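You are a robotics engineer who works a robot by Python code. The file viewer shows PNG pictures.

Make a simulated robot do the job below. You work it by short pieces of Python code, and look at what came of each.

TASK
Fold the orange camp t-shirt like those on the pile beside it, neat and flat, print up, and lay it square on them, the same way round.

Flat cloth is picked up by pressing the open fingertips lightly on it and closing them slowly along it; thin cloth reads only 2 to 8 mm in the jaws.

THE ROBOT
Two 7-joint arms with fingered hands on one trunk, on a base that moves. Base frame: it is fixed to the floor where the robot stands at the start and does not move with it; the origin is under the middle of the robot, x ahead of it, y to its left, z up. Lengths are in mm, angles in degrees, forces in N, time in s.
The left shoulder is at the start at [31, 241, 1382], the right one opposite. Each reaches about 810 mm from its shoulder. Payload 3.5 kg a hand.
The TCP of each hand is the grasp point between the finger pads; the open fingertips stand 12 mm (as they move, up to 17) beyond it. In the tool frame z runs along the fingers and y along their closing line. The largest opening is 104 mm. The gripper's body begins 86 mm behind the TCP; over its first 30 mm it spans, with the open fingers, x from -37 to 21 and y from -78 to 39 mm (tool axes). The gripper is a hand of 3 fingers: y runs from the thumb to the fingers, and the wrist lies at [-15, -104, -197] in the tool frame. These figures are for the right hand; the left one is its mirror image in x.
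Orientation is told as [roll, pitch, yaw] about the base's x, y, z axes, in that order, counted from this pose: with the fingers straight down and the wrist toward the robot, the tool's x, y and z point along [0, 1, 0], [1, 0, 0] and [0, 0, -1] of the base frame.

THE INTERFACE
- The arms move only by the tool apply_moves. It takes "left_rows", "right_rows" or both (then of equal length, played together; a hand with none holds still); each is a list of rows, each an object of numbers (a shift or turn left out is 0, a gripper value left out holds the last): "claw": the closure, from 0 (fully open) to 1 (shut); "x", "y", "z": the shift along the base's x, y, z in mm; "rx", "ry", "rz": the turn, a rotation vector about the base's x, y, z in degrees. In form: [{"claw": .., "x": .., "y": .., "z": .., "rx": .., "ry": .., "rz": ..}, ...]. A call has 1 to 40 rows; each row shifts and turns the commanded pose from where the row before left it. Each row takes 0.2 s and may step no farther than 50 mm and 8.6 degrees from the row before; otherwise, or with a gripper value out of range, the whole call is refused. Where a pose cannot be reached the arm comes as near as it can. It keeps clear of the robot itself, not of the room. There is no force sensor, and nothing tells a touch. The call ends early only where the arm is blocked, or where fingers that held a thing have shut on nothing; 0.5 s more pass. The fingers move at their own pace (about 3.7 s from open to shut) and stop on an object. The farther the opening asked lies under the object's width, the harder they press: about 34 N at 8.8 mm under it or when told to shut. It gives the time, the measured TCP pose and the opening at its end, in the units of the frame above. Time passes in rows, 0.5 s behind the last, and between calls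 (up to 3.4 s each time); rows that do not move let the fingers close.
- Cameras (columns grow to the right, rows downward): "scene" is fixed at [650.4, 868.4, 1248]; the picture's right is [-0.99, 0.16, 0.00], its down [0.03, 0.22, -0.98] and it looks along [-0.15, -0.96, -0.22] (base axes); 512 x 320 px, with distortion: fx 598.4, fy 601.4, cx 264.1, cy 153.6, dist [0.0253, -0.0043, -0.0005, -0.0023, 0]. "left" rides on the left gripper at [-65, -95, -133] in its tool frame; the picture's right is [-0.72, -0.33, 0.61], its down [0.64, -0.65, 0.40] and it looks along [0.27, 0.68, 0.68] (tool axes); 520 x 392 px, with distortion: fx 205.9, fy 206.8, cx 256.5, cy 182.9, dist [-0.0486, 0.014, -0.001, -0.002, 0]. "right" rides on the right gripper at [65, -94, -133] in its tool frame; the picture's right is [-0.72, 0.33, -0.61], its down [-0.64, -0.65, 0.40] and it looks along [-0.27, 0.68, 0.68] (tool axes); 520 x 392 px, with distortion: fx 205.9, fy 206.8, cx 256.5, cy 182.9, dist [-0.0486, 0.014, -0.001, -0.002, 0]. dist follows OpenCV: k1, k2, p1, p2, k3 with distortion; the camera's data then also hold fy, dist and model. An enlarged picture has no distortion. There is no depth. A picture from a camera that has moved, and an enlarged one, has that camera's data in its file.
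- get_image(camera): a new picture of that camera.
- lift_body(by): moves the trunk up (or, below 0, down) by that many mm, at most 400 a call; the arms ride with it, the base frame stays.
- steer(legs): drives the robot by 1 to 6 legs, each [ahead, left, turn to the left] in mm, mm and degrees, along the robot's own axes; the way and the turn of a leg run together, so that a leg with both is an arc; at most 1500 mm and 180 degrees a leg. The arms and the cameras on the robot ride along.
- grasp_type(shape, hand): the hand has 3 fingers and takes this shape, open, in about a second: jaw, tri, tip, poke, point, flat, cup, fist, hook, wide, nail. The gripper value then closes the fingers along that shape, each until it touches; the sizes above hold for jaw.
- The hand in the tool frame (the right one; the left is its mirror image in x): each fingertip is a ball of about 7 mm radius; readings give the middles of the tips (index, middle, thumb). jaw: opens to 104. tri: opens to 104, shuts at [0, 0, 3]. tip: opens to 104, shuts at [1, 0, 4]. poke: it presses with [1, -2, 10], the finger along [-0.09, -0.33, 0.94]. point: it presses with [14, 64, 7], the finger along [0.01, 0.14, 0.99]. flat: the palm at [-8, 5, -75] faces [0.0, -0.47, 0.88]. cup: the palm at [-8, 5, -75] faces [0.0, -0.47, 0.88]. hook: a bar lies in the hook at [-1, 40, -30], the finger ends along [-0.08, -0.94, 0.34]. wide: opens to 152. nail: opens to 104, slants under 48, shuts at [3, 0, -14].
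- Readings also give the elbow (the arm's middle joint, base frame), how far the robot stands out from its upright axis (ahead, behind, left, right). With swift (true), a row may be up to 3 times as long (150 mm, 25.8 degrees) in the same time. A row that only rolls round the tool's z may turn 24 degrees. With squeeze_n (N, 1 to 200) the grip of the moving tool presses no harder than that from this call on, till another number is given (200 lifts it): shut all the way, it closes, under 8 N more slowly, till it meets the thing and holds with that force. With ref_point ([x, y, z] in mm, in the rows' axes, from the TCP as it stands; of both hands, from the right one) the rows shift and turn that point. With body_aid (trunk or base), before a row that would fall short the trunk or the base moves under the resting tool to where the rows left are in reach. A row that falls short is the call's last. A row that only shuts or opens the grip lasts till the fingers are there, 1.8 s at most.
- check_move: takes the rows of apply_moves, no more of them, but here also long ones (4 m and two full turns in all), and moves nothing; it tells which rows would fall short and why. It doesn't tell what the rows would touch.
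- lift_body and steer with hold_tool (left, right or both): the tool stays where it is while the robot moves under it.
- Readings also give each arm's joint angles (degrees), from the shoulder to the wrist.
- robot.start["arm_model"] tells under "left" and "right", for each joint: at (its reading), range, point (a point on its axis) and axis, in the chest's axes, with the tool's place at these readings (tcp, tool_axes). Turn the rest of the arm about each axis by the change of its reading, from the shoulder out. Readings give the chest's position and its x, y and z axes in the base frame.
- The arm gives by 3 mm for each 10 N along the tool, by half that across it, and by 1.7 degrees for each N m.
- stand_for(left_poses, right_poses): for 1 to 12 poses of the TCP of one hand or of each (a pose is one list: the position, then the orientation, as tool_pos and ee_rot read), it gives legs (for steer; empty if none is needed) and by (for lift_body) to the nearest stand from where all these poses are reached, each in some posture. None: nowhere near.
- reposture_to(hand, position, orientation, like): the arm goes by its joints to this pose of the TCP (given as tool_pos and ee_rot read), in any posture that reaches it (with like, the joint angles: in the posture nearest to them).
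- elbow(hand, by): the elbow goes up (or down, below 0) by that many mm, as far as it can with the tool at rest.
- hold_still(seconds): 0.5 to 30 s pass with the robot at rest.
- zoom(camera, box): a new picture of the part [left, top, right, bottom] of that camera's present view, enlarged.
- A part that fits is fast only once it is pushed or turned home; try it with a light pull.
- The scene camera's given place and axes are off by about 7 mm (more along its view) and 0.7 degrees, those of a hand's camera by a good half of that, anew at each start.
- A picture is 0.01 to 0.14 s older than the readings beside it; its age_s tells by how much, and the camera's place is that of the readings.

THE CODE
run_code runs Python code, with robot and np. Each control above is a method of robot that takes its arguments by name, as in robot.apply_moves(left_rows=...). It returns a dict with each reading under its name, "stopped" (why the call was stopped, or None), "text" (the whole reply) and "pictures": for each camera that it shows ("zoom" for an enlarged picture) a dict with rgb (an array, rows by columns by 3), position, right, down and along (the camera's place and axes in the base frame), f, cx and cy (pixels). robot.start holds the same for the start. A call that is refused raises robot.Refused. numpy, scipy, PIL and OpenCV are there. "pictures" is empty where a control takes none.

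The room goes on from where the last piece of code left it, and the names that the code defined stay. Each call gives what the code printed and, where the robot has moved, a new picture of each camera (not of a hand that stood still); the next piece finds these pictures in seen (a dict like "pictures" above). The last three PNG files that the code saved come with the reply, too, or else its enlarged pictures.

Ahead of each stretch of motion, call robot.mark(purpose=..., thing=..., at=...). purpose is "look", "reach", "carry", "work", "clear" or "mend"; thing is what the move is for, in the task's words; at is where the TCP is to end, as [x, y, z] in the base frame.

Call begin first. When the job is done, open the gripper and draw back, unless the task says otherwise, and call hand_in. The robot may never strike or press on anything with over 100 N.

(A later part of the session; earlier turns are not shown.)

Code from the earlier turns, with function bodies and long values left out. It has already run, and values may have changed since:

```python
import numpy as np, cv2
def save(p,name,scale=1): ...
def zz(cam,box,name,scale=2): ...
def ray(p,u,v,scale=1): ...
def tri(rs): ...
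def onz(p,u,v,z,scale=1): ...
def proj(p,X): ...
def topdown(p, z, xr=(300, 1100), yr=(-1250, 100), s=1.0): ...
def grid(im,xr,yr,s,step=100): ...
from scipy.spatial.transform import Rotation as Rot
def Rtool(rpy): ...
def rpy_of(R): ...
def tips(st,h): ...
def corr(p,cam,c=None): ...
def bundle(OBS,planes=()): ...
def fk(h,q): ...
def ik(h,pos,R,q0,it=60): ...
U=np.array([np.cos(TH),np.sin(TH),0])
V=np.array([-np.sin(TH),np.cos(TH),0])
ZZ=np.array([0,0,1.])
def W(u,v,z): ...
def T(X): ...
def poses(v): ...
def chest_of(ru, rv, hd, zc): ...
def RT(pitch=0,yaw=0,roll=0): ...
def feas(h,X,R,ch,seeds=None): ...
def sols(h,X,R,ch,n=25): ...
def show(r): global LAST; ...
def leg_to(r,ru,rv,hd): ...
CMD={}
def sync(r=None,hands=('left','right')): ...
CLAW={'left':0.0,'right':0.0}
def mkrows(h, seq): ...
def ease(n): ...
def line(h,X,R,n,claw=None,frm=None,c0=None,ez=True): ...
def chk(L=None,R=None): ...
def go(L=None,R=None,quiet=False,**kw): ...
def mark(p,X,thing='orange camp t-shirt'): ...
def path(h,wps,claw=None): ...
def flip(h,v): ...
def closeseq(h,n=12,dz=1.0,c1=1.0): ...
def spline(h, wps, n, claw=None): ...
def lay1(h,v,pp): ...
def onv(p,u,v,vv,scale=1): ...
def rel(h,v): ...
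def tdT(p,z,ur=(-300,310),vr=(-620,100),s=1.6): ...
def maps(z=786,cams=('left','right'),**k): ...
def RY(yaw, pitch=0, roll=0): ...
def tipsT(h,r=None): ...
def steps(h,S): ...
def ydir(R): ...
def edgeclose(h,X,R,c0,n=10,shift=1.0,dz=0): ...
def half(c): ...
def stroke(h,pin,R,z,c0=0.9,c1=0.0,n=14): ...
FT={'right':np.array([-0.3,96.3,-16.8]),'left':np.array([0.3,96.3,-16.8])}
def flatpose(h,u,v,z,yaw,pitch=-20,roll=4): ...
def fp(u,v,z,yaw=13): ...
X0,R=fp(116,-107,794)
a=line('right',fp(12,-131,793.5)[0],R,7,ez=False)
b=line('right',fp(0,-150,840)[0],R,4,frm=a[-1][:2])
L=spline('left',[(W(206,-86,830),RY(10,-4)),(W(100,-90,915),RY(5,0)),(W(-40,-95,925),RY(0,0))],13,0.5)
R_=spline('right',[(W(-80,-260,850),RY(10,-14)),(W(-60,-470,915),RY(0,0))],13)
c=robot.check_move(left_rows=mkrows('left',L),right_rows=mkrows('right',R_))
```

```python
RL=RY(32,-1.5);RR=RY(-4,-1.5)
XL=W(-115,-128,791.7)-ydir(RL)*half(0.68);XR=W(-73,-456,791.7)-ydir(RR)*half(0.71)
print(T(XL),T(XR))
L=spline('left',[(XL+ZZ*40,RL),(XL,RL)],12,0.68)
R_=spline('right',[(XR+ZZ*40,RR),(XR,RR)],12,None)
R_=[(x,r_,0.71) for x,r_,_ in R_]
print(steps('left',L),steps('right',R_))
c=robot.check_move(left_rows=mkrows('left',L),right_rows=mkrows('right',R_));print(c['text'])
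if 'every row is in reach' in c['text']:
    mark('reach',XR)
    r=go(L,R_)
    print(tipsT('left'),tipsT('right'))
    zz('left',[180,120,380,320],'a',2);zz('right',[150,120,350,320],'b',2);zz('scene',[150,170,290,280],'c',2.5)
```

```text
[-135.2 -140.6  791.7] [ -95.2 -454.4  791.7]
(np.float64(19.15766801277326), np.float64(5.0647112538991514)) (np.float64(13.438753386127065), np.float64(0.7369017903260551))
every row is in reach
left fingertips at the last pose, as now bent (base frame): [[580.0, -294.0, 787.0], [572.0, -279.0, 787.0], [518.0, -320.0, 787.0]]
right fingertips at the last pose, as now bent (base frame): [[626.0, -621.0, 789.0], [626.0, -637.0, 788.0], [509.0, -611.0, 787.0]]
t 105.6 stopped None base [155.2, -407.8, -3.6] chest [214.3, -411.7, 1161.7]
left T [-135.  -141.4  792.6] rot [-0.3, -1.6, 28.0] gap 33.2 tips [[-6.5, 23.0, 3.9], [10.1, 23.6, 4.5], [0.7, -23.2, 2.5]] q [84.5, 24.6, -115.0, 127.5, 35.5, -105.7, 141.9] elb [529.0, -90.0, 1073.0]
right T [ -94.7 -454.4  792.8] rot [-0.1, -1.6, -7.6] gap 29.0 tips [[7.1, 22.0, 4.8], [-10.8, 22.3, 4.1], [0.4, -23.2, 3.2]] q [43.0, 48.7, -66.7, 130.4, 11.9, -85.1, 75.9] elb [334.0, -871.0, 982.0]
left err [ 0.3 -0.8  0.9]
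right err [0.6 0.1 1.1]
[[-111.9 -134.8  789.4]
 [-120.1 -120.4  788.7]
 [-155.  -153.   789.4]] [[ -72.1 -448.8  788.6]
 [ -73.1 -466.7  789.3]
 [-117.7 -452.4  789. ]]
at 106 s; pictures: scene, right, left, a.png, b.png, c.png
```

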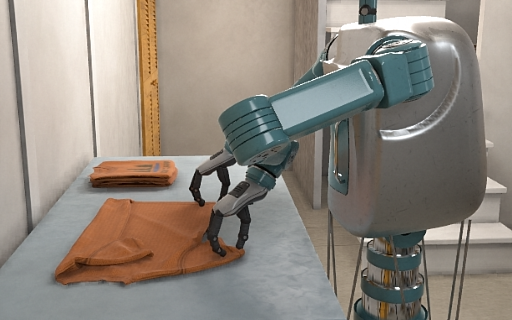

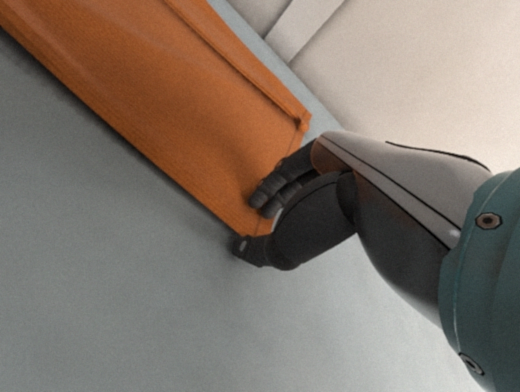

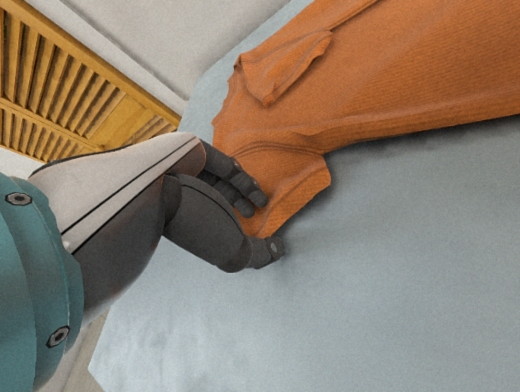

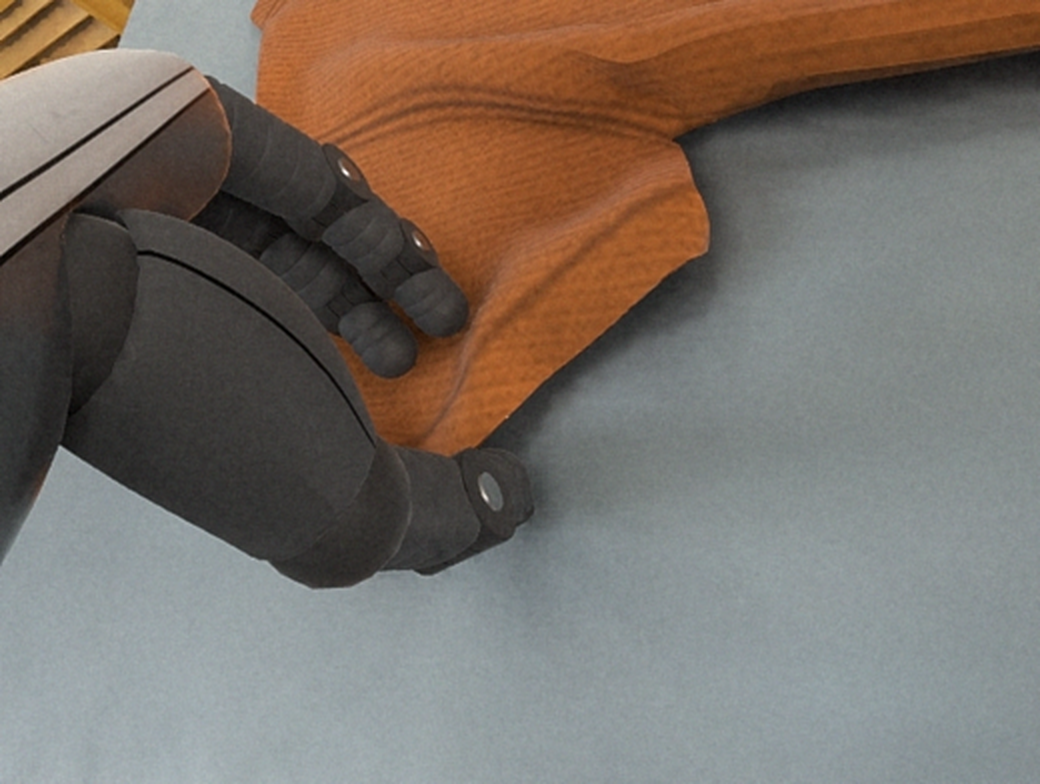

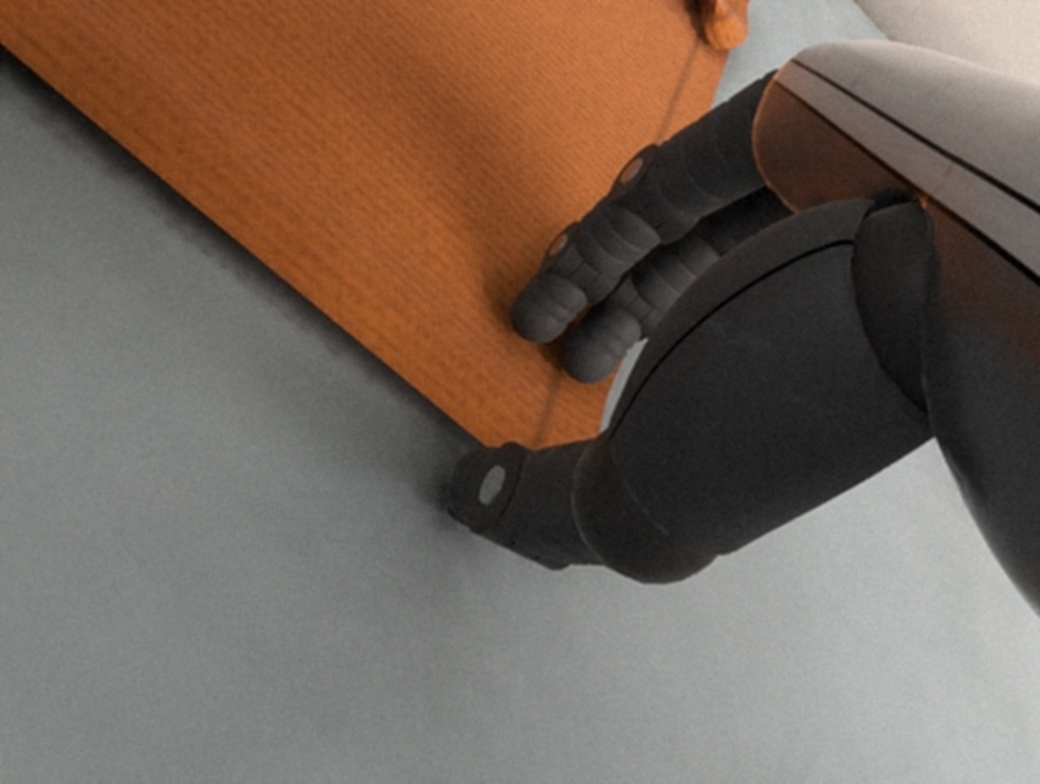

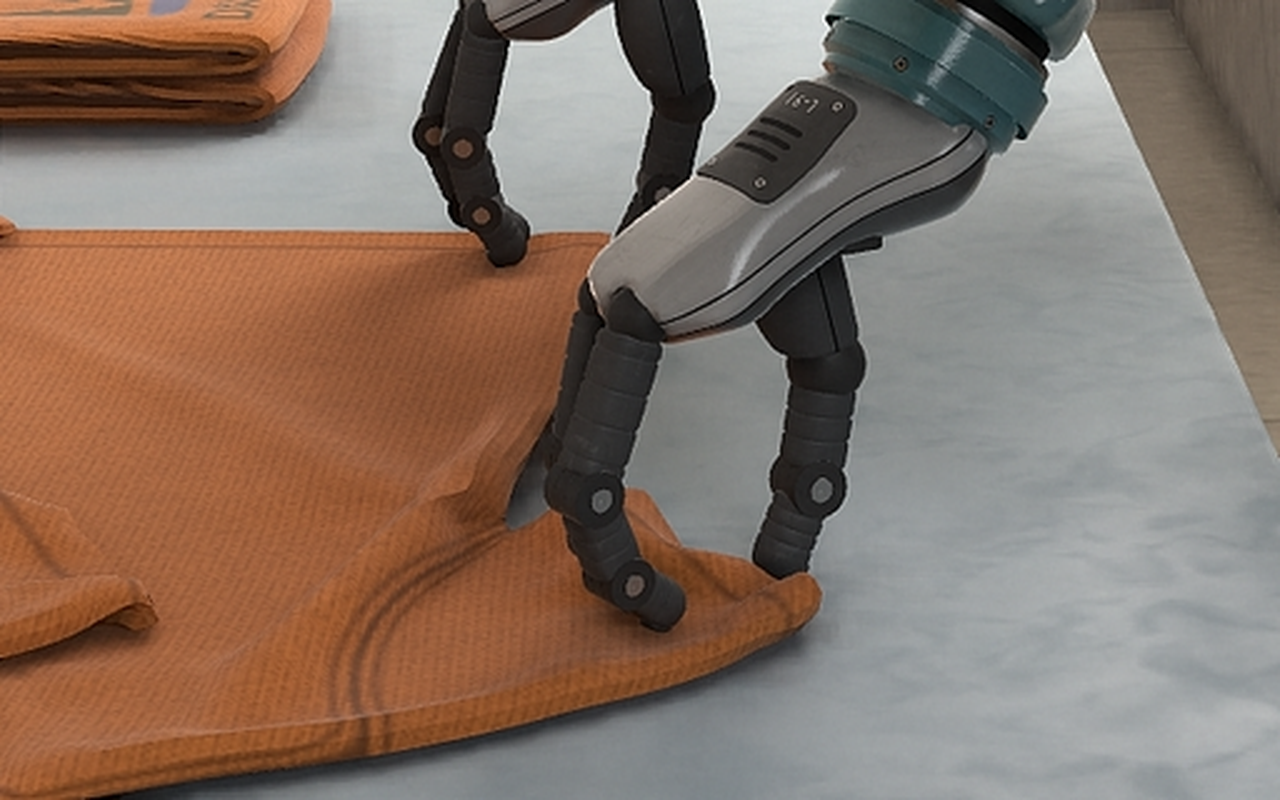

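```python
r=go(edgeclose('left',XL,RL,0.68)[2:],edgeclose('right',XR,RR,0.71)[2:],squeeze_n=10)
print(tipsT('left'),tipsT('right'))
zz('left',[200,150,330,280],'a',2);zz('right',[190,150,320,280],'b',2);zz('scene',[150,170,290,280],'c',2.5)
```

```text
t 108.1 stopped None base [155.3, -407.8, -3.6] chest [214.6, -411.6, 1161.4]
left T [-123.5 -133.9  791.1] rot [-0.2, -1.6, 28.0] gap 12.9 tips [[-5.8, 8.7, 2.0], [10.6, 10.5, 2.3], [-1.2, -4.7, -0.3]] q [85.2, 26.4, -115.0, 126.4, 35.0, -103.5, 139.7] elb [528.0, -81.0, 1076.0]
right T [ -82.3 -454.7  791.4] rot [0.0, -1.5, -7.5] gap 10.8 tips [[3.7, 9.2, 1.7], [-11.4, 8.8, 2.0], [1.1, -4.9, 1.5]] q [44.0, 48.0, -66.0, 128.0, 13.2, -83.8, 74.7] elb [339.0, -868.0, 982.0]
left err [-0.9 -1.2 -0.6]
right err [-0.6  0.7 -0.3]
[[-113.  -134.3  789.4]
 [-120.1 -119.4  789.1]
 [-126.9 -137.4  791.3]] [[ -72.9 -451.6  789.9]
 [ -74.3 -466.6  789.6]
 [ -87.1 -453.2  789.8]]
at 108 s; pictures: scene, right, left, a.png, b.png, c.png
```

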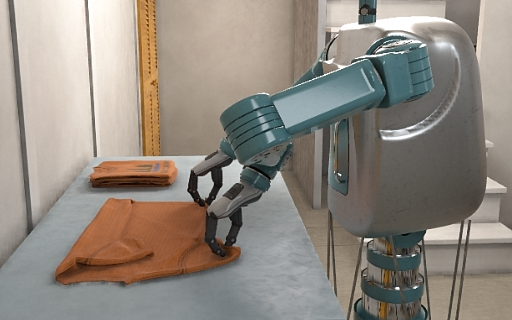

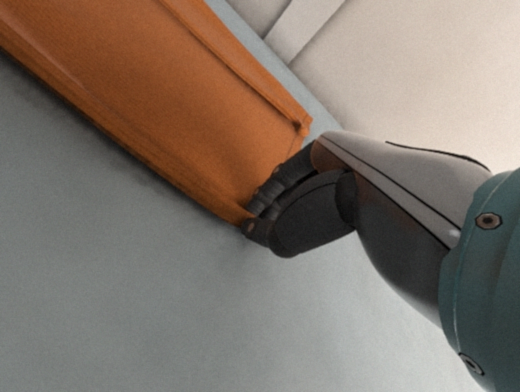

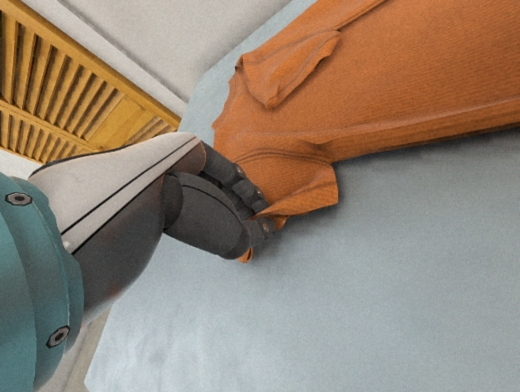

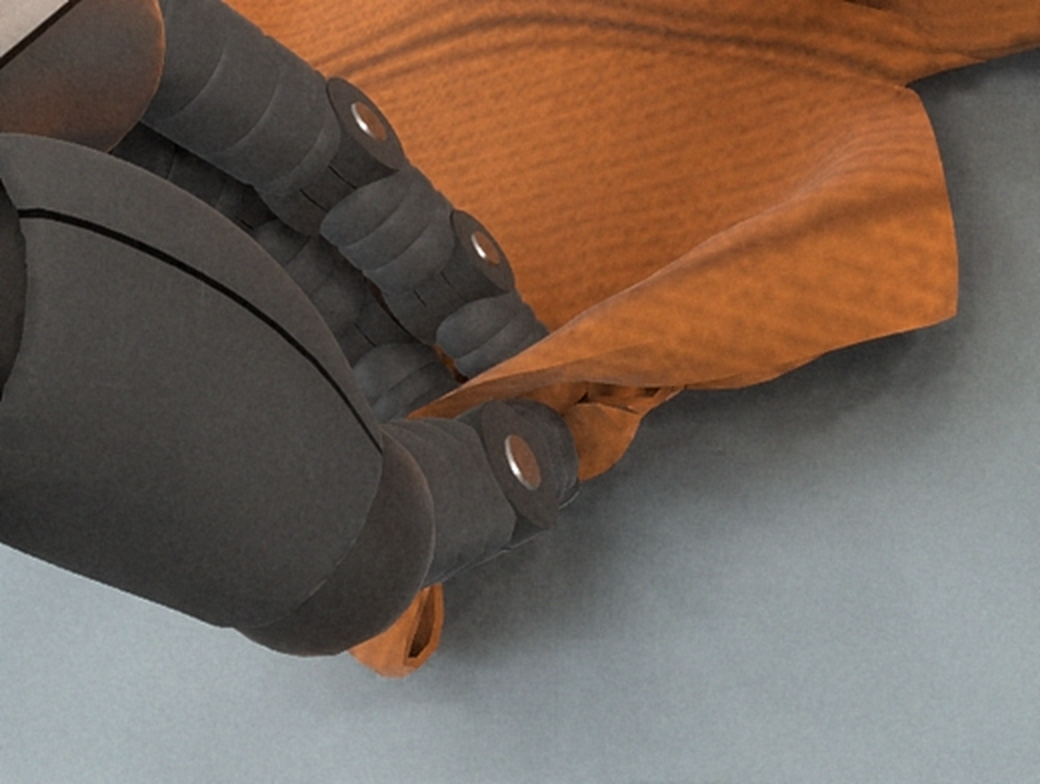

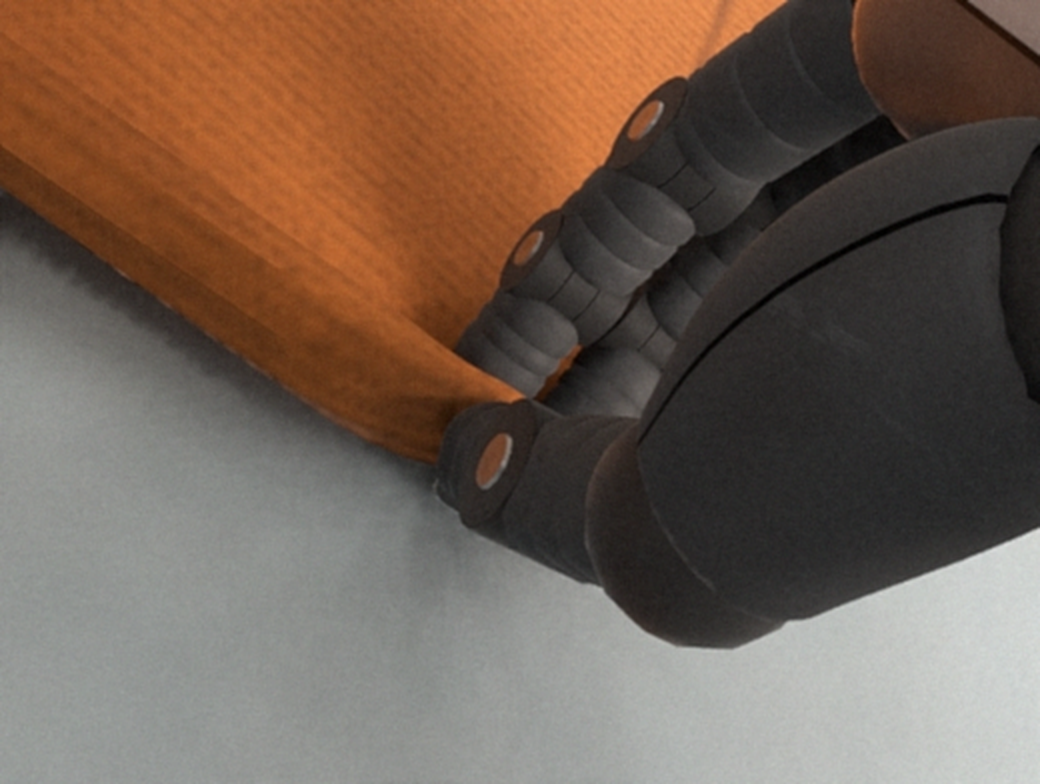

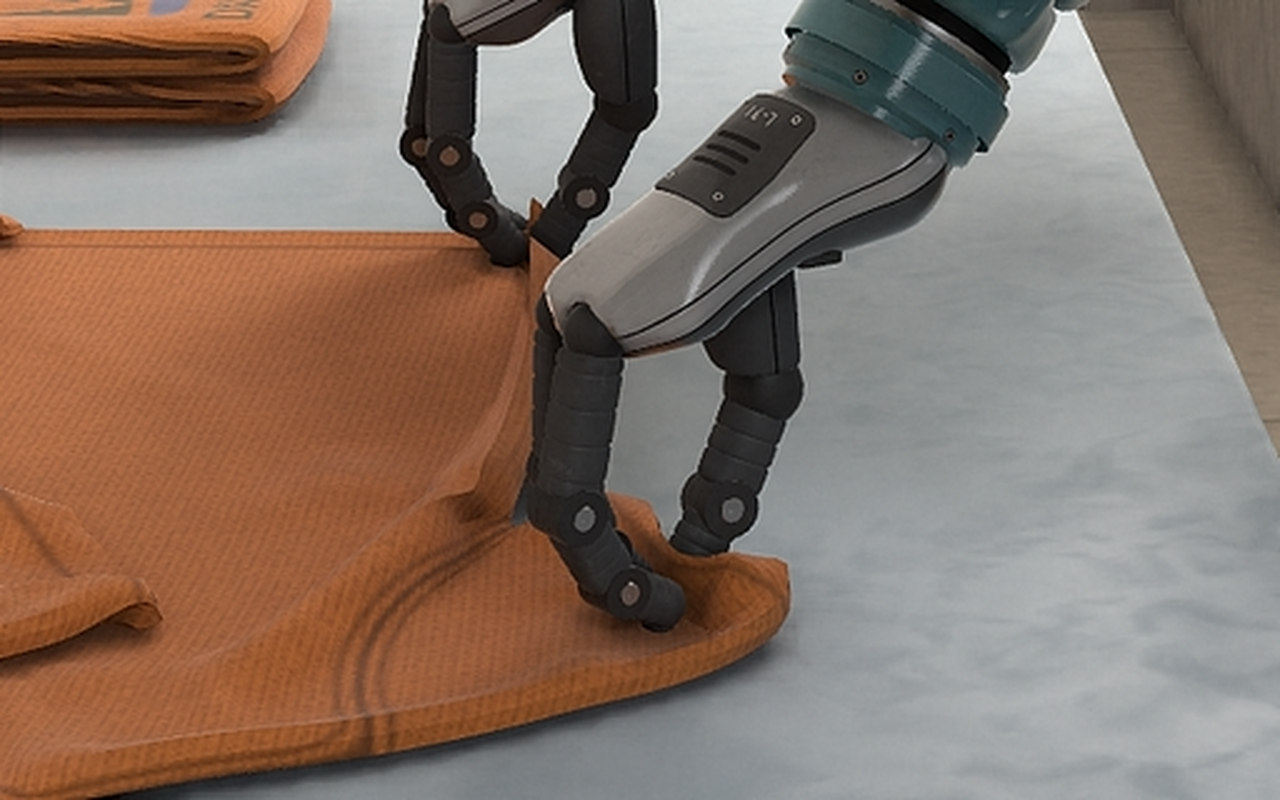

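```python
ax=0.063*U+0.998*V; nn=0.998*U-0.063*V
def foldpose(h,th,P0,d0,d1,R_0,pitch1=18,rollk=0.7,zend=799):
    t=th/180;A0=P0+nn*d0;r_=d0+(d1-d0)*np.sin(min(t*1.25,1)*np.pi/2)
    X=A0-nn*r_*np.cos(np.radians(th))+ZZ*(r_*np.sin(np.radians(th))*0.97+(zend-P0[2])*t*t)
    e=Rot.from_rotvec(ax*np.radians(th)).apply(R_0[:,0])
    e[2]*=rollk;e/=np.linalg.norm(e)
    z=-ZZ-(-ZZ@e)*e;z/=np.linalg.norm(z);Rm=np.stack([e,np.cross(z,e),z],1)
    Rm=Rot.from_rotvec(e*np.radians(-1.5+(pitch1+1.5)*t)).as_matrix()@Rm
    return X,Rm,None
PL0,PR0=CMD['left'][0].copy(),CMD['right'][0].copy()
RL0,RR0=RY(32,0),RY(-4,0)
def fL(th): return foldpose('left',th,PL0,126,103,RL0)
def fR(th): return foldpose('right',th,PR0,65,40,RR0)
ths=np.r_[6,14,24,35,46,57,68,79,90,100]
L=[fL(t) for t in ths];R_=[fR(t) for t in ths]
ths2=np.r_[110,121,132,143,153,162,170,176,180]
L2_=[fL(t) for t in ths2];R2_=[fR(t) for t in ths2]
for t in (0,45,90,135,180): print(t,T(fL(t)[0]),rpy_of(fL(t)[1]),T(fR(t)[0]),rpy_of(fR(t)[1]),np.linalg.norm(fL(t)[0]-fR(t)[0]))
print(steps('left',L+L2_),steps('right',R_+R2_))
c=robot.check_move(left_rows=mkrows('left',L+L2_),right_rows=mkrows('right',R_+R2_));print(c['text'])
```

```text
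0 [-122.6 -132.7  791.7] [ 0.  -1.5 28.3] [ -81.8 -455.4  791.7] [ 0.  -1.5 -7.7] 325.2125546778286
45 [ -78.1 -135.6  871.1] [17.6  3.2 20.6] [ -54.5 -457.1  828.7] [-0.2  3.4 -7.6] 325.21322278536934
90 [   3.2 -140.7  897.2] [26.9  7.4 -3.6] [ -16.9 -459.5  836.4] [-0.3  8.2 -7.4] 325.1603987082209
135 [  75.9 -145.3  866.5] [ 18.   12.5 -30.1] [  11.4 -461.3  823.3] [-0.2 13.1 -7.1] 325.3915192243549
180 [ 105.9 -147.2  799. ] [  0.   18.  -42.9] [  23. -462.  799.] [-0.  18.  -6.9] 325.5698828775948
(np.float64(22.579677139064806), np.float64(7.35919703273498)) (np.float64(11.236944619371686), np.float64(1.1936266696564102))
every row is in reach
left fingertips at the last pose, as now bent (base frame): [[790.0, -336.0, 793.0], [802.0, -324.0, 793.0], [784.0, -324.0, 800.0]]
right fingertips at the last pose, as now bent (base frame): [[694.0, -631.0, 793.0], [692.0, -647.0, 793.0], [681.0, -633.0, 798.0]]
at 108 s; pictures: scene
```

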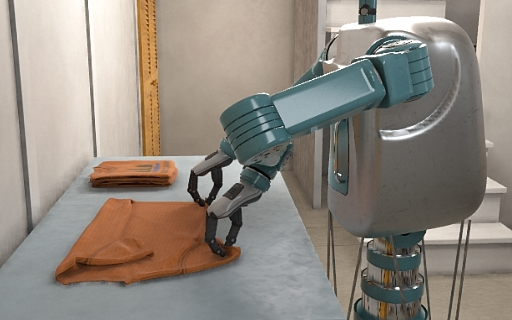

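```python
mark('work',fR(180)[0])
r=go(L,R_)
zz('scene',[40,150,280,295],'c',2.5)
```

```text
t 110.6 stopped None base [155.2, -407.8, -3.6] chest [214.2, -411.7, 1163.2]
left T [  21.  -142.1  893.8] rot [26.5, 8.2, -10.6] gap 8.8 tips [[-5.5, 7.5, 2.4], [11.8, 8.5, 2.4], [-1.2, -4.8, 1.3]] q [107.4, 18.6, -113.2, 98.7, 58.8, -82.7, 69.5] elb [547.0, -121.0, 1190.0]
right T [  -9.4 -460.5  834.2] rot [-0.3, 9.0, -7.5] gap 6.6 tips [[6.2, 8.3, 3.0], [-10.7, 8.7, 3.1], [1.1, -4.9, 1.5]] q [57.5, 40.9, -58.8, 110.1, 36.9, -86.9, 59.8] elb [397.0, -844.0, 1008.0]
left err [-0.4 -0.3 -1. ]
right err [ 0.1 -0.5 -0.7]
at 111 s; pictures: scene, right, left, c.png
```

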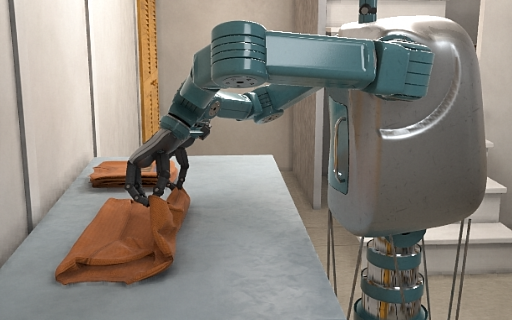

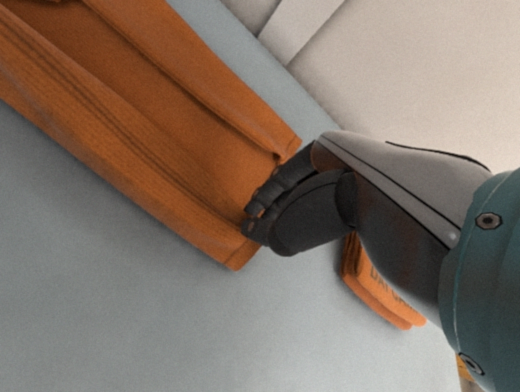

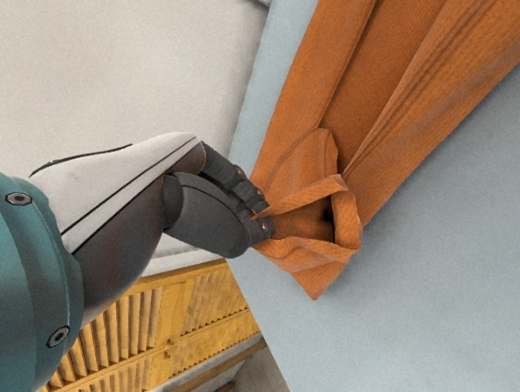

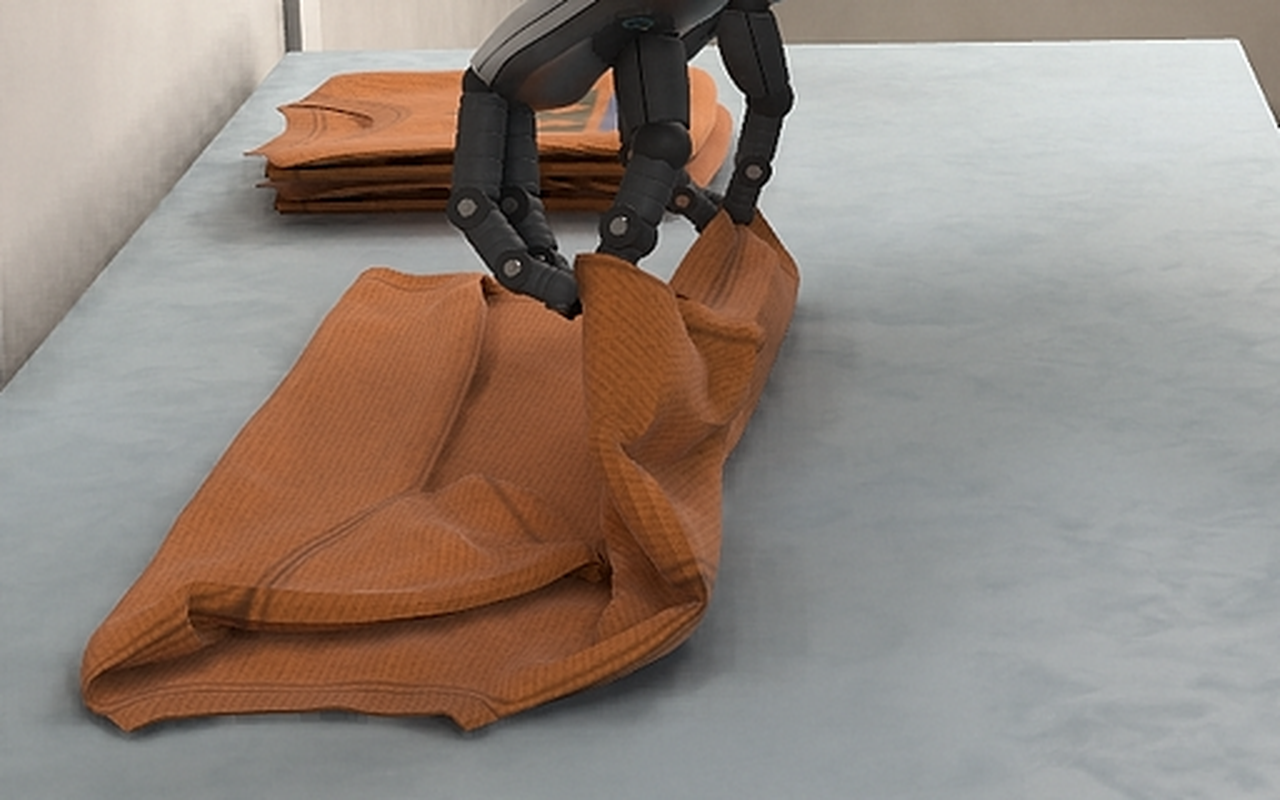

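```python
zz('left',[230,130,400,310],'a',2.5);zz('right',[100,120,300,290],'b',2.5);zz('scene',[115,180,205,290],'c',2.5)
```

```text
at 111 s; pictures: a.png, b.png, c.png
```

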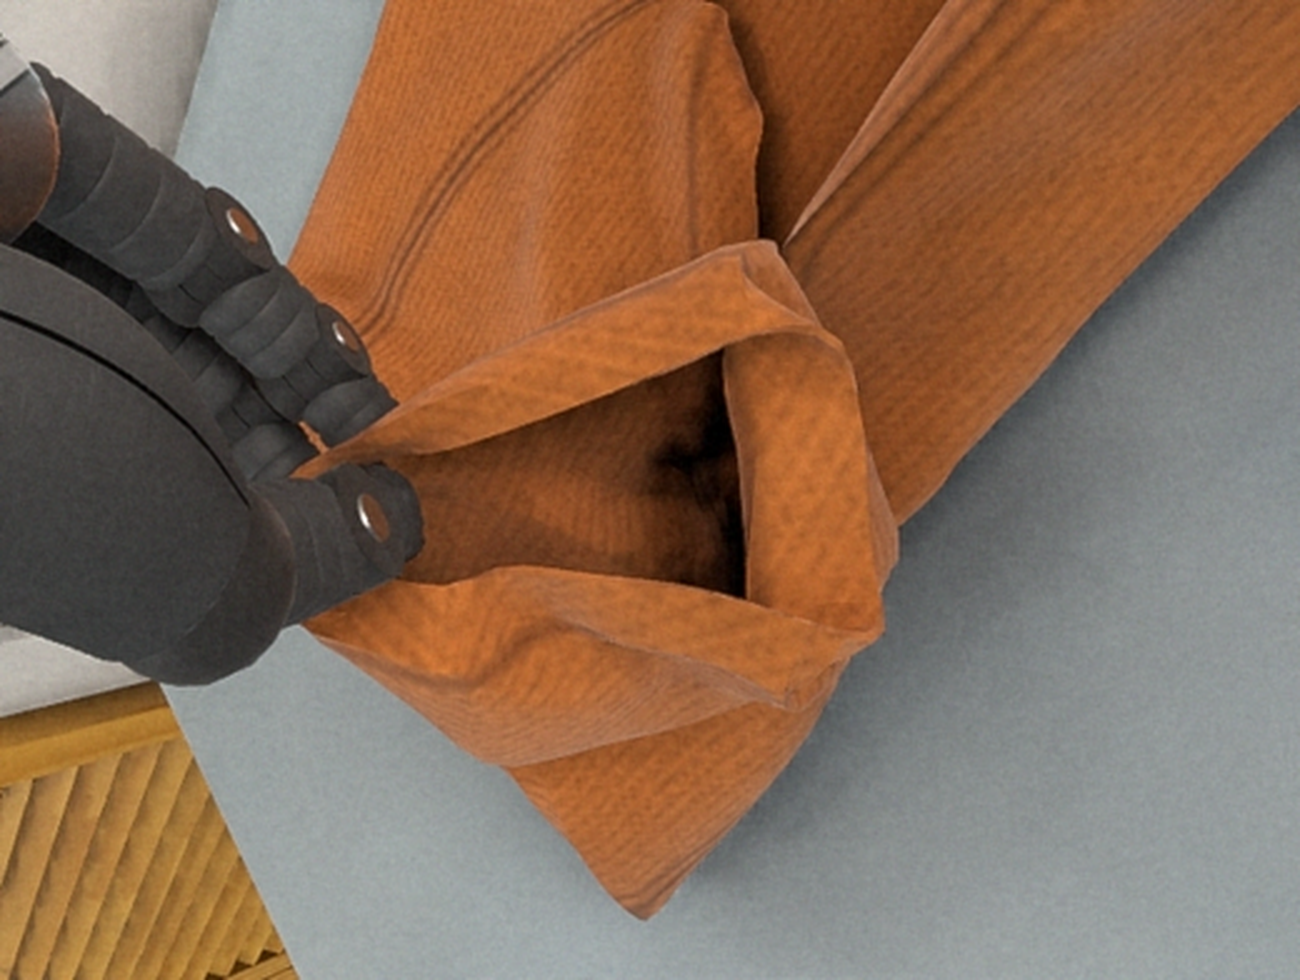

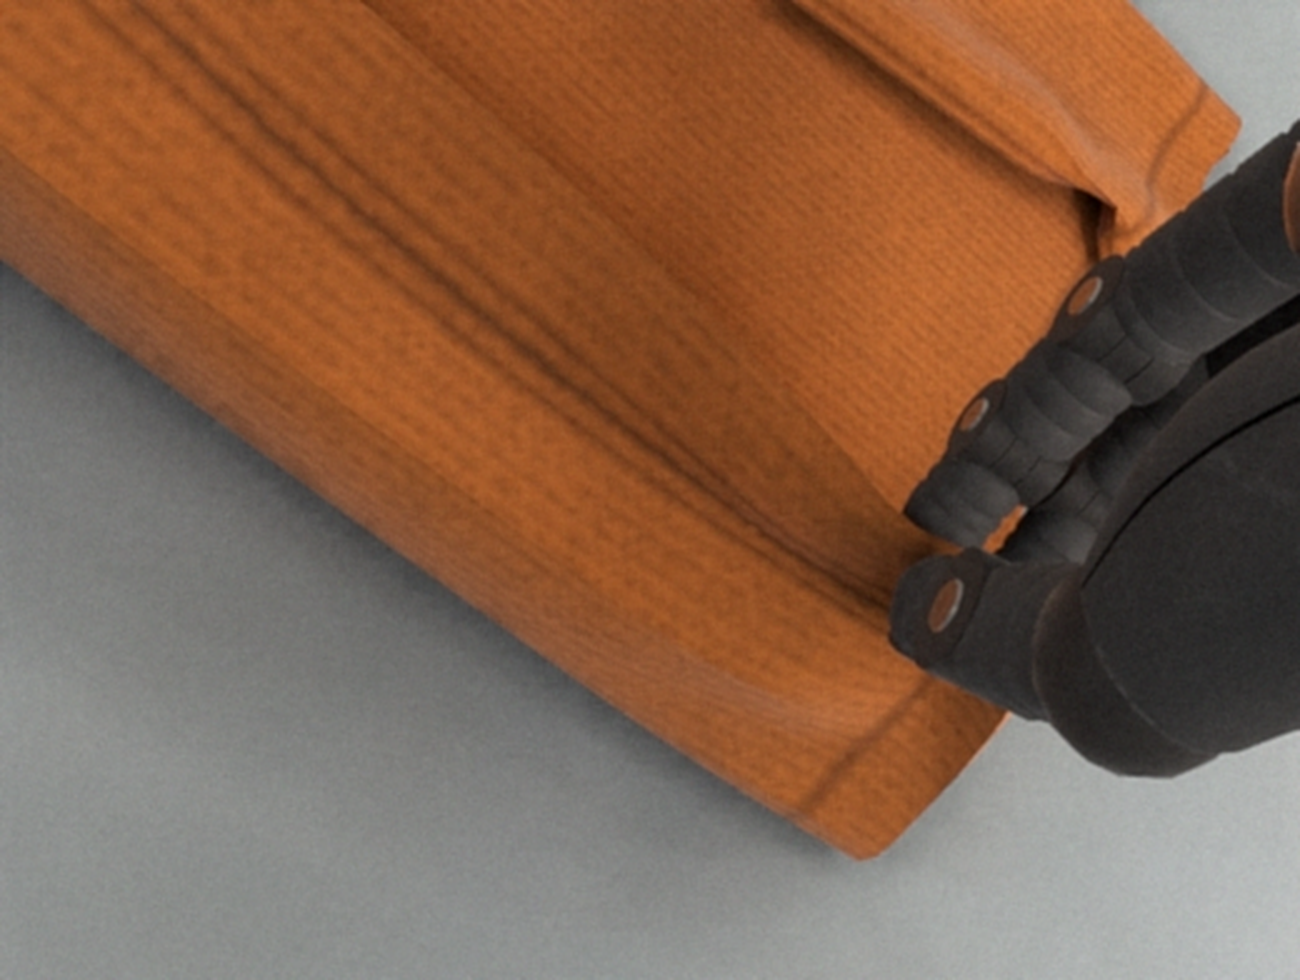

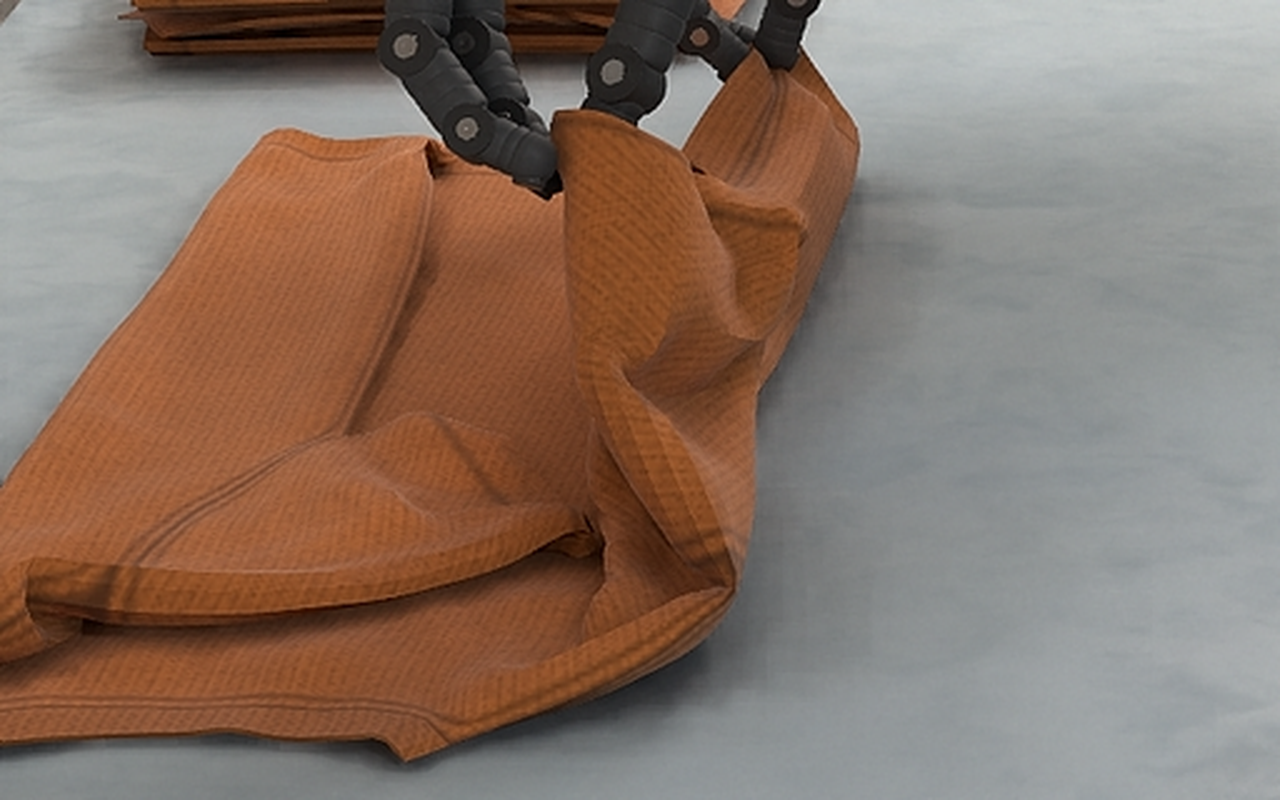

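```python
def fL2(th):
    X,R,_=fL(th);k=(th-100)/60;return X+min(k,1)*(16*nn-4*ax),R,None
def fR2(th):
    X,R,_=fR(th);k=(th-100)/60;return X+min(k,1)*(8*nn),R,None
ths2=[108,118,128,138,147,155,160]
r=go([fL2(t) for t in ths2],[fR2(t) for t in ths2])
zz('scene',[40,170,260,295],'c',2.5);maps(790)
```

```text
t 112.9 stopped None base [155.3, -407.8, -3.6] chest [214.8, -411.7, 1162.3]
left T [ 115.5 -152.4  830.8] rot [8.4, 15.6, -39.0] gap 8.8 tips [[-5.5, 7.5, 2.4], [11.8, 8.5, 2.4], [-0.8, -4.8, 0.2]] q [94.1, 16.4, -103.9, 59.7, 81.3, -54.1, 9.9] elb [549.0, -135.0, 1124.0]
right T [  29.2 -462.6  809.2] rot [-0.1, 15.7, -7.1] gap 6.6 tips [[6.2, 8.3, 3.0], [-10.7, 8.7, 3.1], [1.1, -4.9, 1.5]] q [61.8, 34.7, -60.0, 92.1, 43.3, -83.0, 50.7] elb [424.0, -818.0, 1010.0]
left err [ 0.  -0.6 -0.8]
right err [ 0.6 -0.2 -1.5]
at 113 s; pictures: scene, right, left, c.png, m_left.png, m_right.png
```

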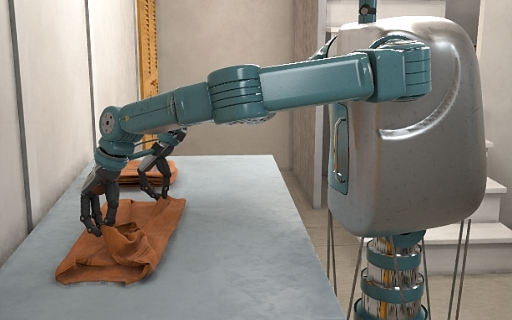

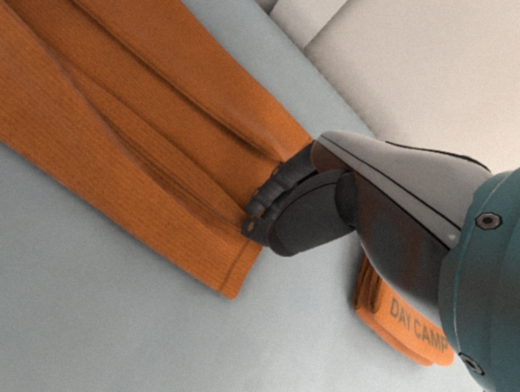

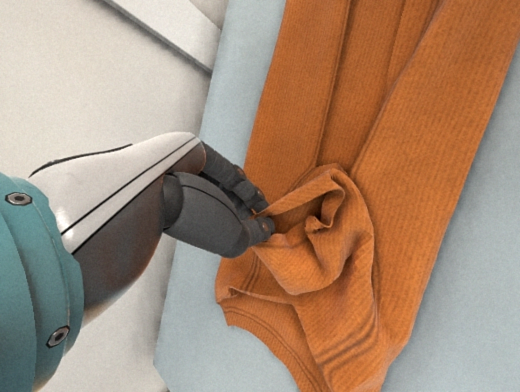

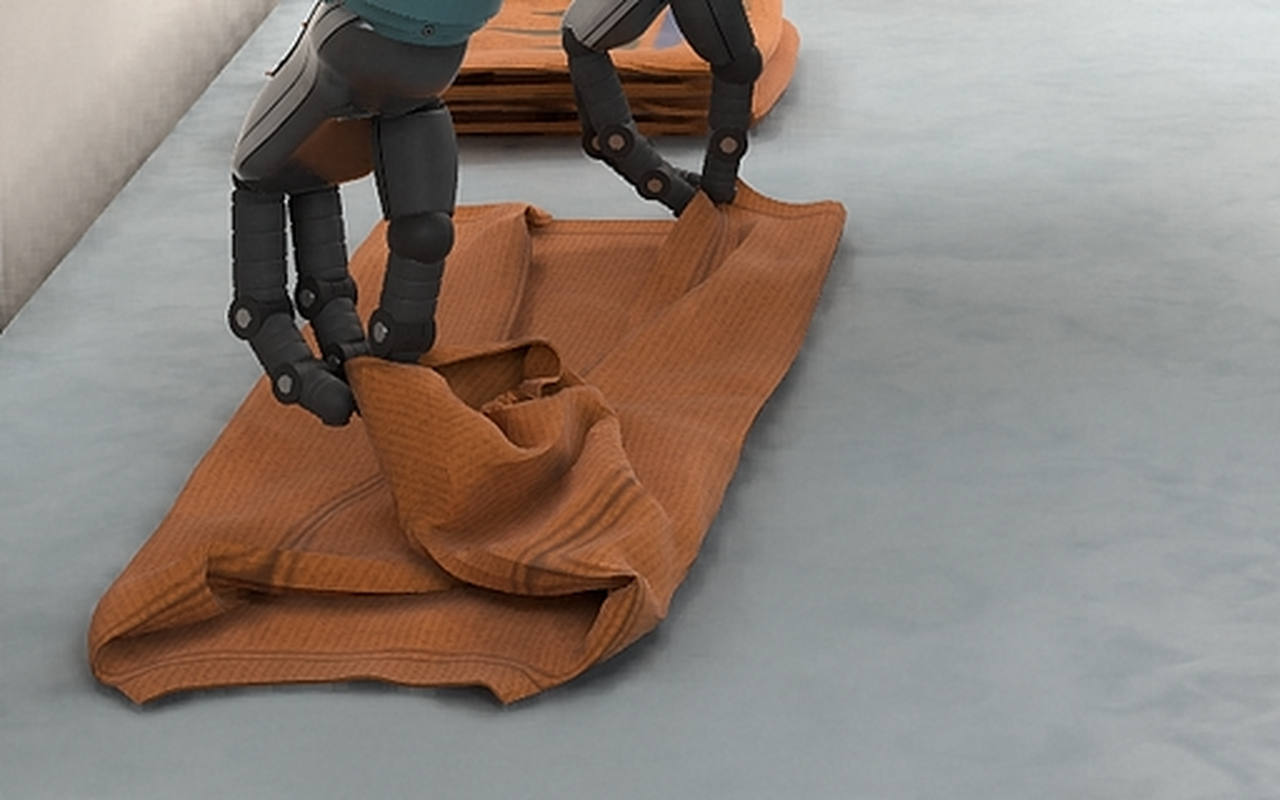

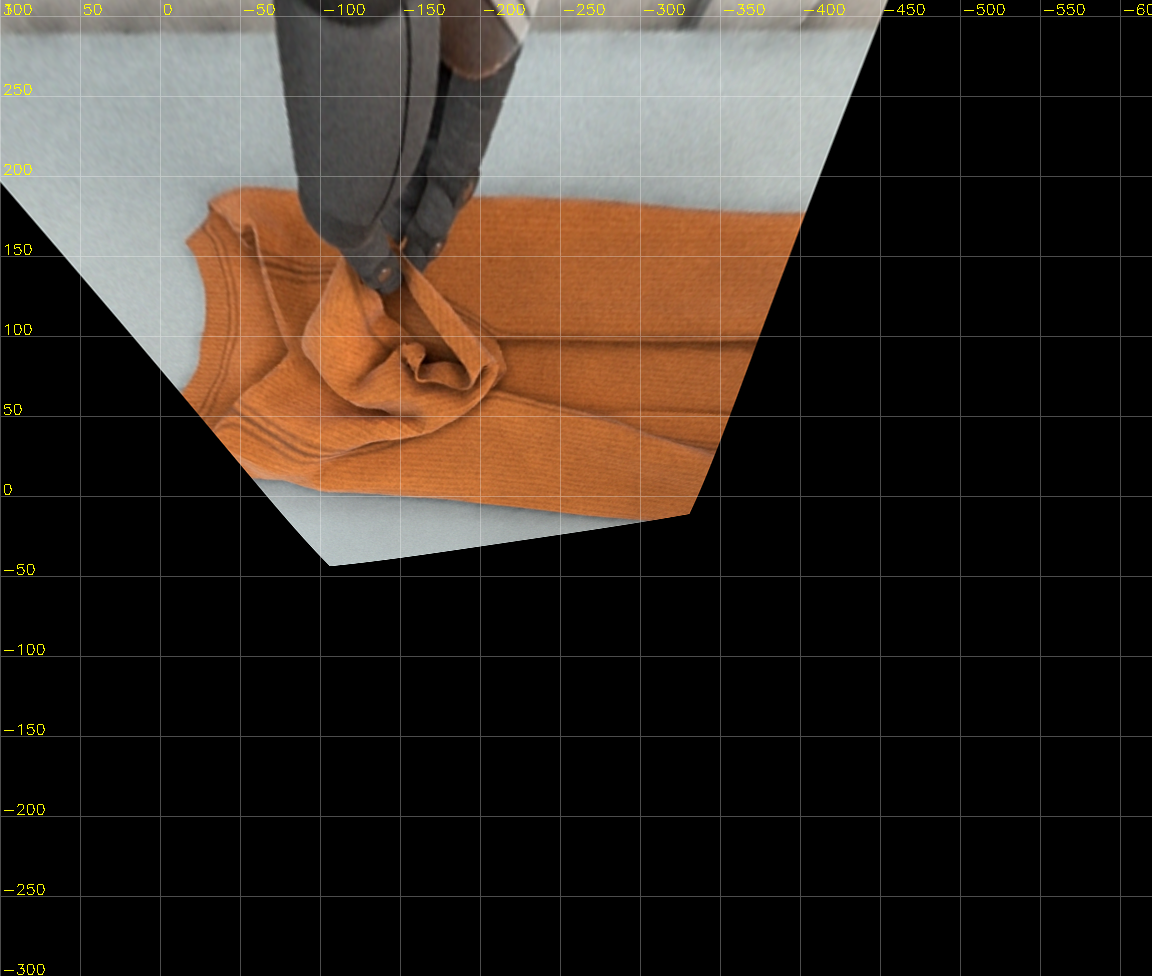

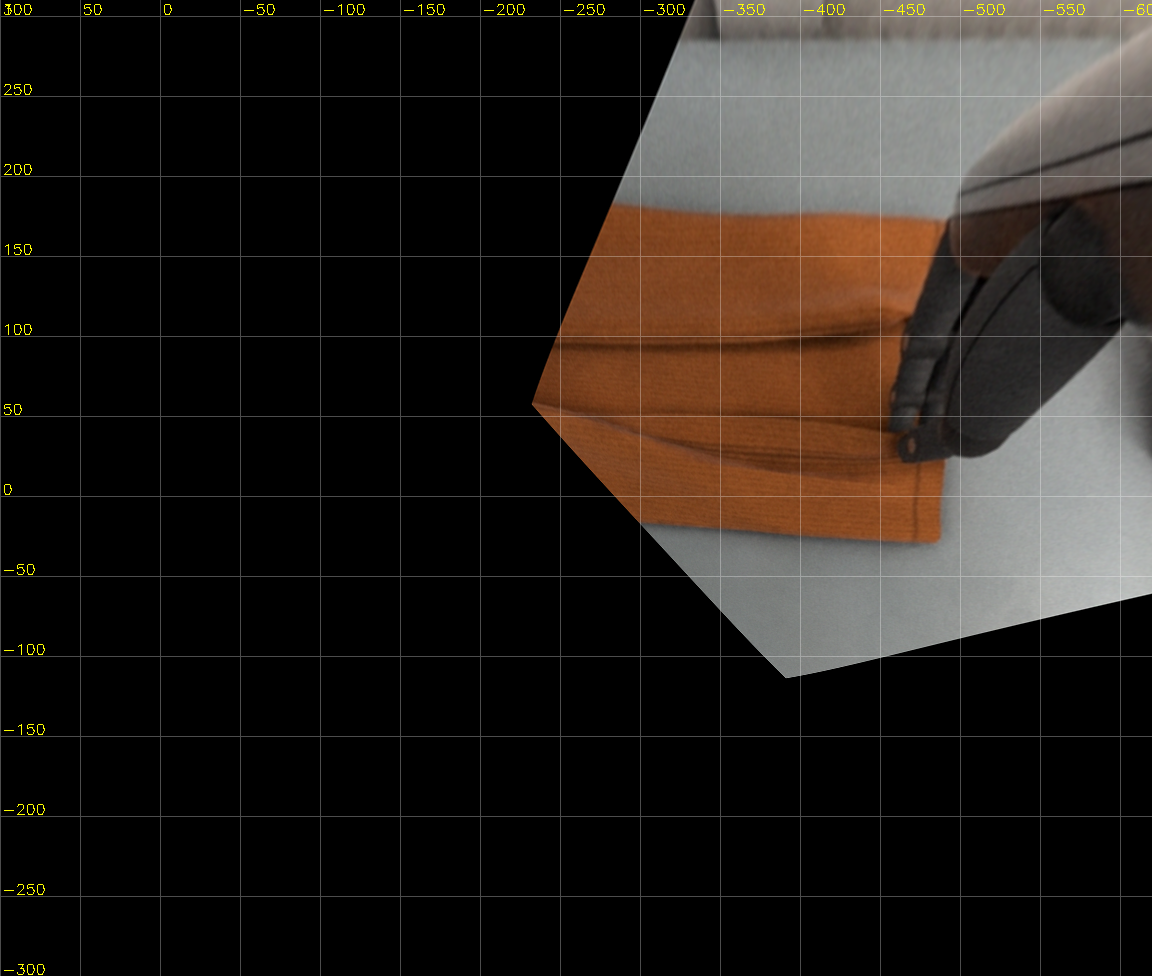

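```python
Rl=fL(175)[1];Rr=fR(180)[1]
XLe=W(124,-152,806);XRe=W(47,-464,799)
a=line('left',XLe,Rl,4);b=line('left',XLe+ydir(Rl)*14+ZZ*6,Rl,6,0.62,frm=(XLe,Rl),c0=1.0,ez=False)
L=a+b+line('left',W(125,-150,880),RY(-40,5),5,0.55,frm=b[-1][:2],c0=0.62)
a=line('right',XRe,Rr,4);b=line('right',XRe+ydir(Rr)*14+ZZ*8,Rr,6,0.62,frm=(XRe,Rr),c0=1.0,ez=False)
R_=a+b+line('right',W(40,-464,880),RY(0,5),5,0.4,frm=b[-1][:2],c0=0.62)
print(steps('left',L),steps('right',R_))
mark('work',XRe)
r=go(L[:4],R_[:4])
mark('clear',R_[-1][0])
r=go(L[4:],R_[4:])
zz('scene',[40,170,260,295],'c',2.5);maps(790)
```

```text
(np.float64(17.24969034018737), np.float64(3.141951067206263)) (np.float64(18.837701531868714), np.float64(3.3212609194944824))
t 114.3 stopped None base [155.3, -407.8, -3.6] chest [214.7, -411.6, 1162.3]
left T [ 123.4 -152.7  804.5] rot [2.4, 17.3, -42.3] gap 8.8 tips [[-5.5, 7.5, 2.4], [11.8, 8.5, 2.4], [-0.8, -4.8, 0.2]] q [88.4, 11.1, -98.4, 43.1, 90.2, -55.1, -6.9] elb [547.0, -163.0, 1097.0]
right T [  47.3 -464.2  798.3] rot [0.0, 17.8, -6.9] gap 6.6 tips [[6.2, 8.3, 3.0], [-10.7, 8.7, 3.1], [1.1, -4.9, 1.5]] q [63.3, 31.4, -60.0, 83.3, 45.0, -81.1, 46.1] elb [436.0, -804.0, 1011.0]
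left err [-0.6 -0.7 -1.5]
right err [ 0.3 -0.2 -0.7]
t 117.0 stopped None base [155.3, -407.8, -3.6] chest [214.6, -411.9, 1162.8]
left T [ 124.1 -151.6  879.2] rot [0.1, 5.0, -44.0] gap 45.8 tips [[-6.5, 29.5, 3.3], [10.3, 29.8, 4.4], [1.0, -30.7, 3.0]] q [95.3, 25.7, -97.9, 66.6, 89.6, -47.6, 1.3] elb [540.0, -87.0, 1135.0]
right T [  39.7 -464.4  878.9] rot [0.1, 5.0, -3.6] gap 60.5 tips [[5.6, 37.5, 3.7], [-10.9, 37.8, 3.8], [-0.1, -37.4, 3.3]] q [64.8, 39.7, -57.9, 104.0, 40.7, -83.7, 52.1] elb [418.0, -841.0, 1031.0]
left err [-0.9 -1.6 -0.8]
right err [-0.3 -0.4 -1.1]
at 117 s; pictures: scene, right, left, c.png, m_left.png, m_right.png
```

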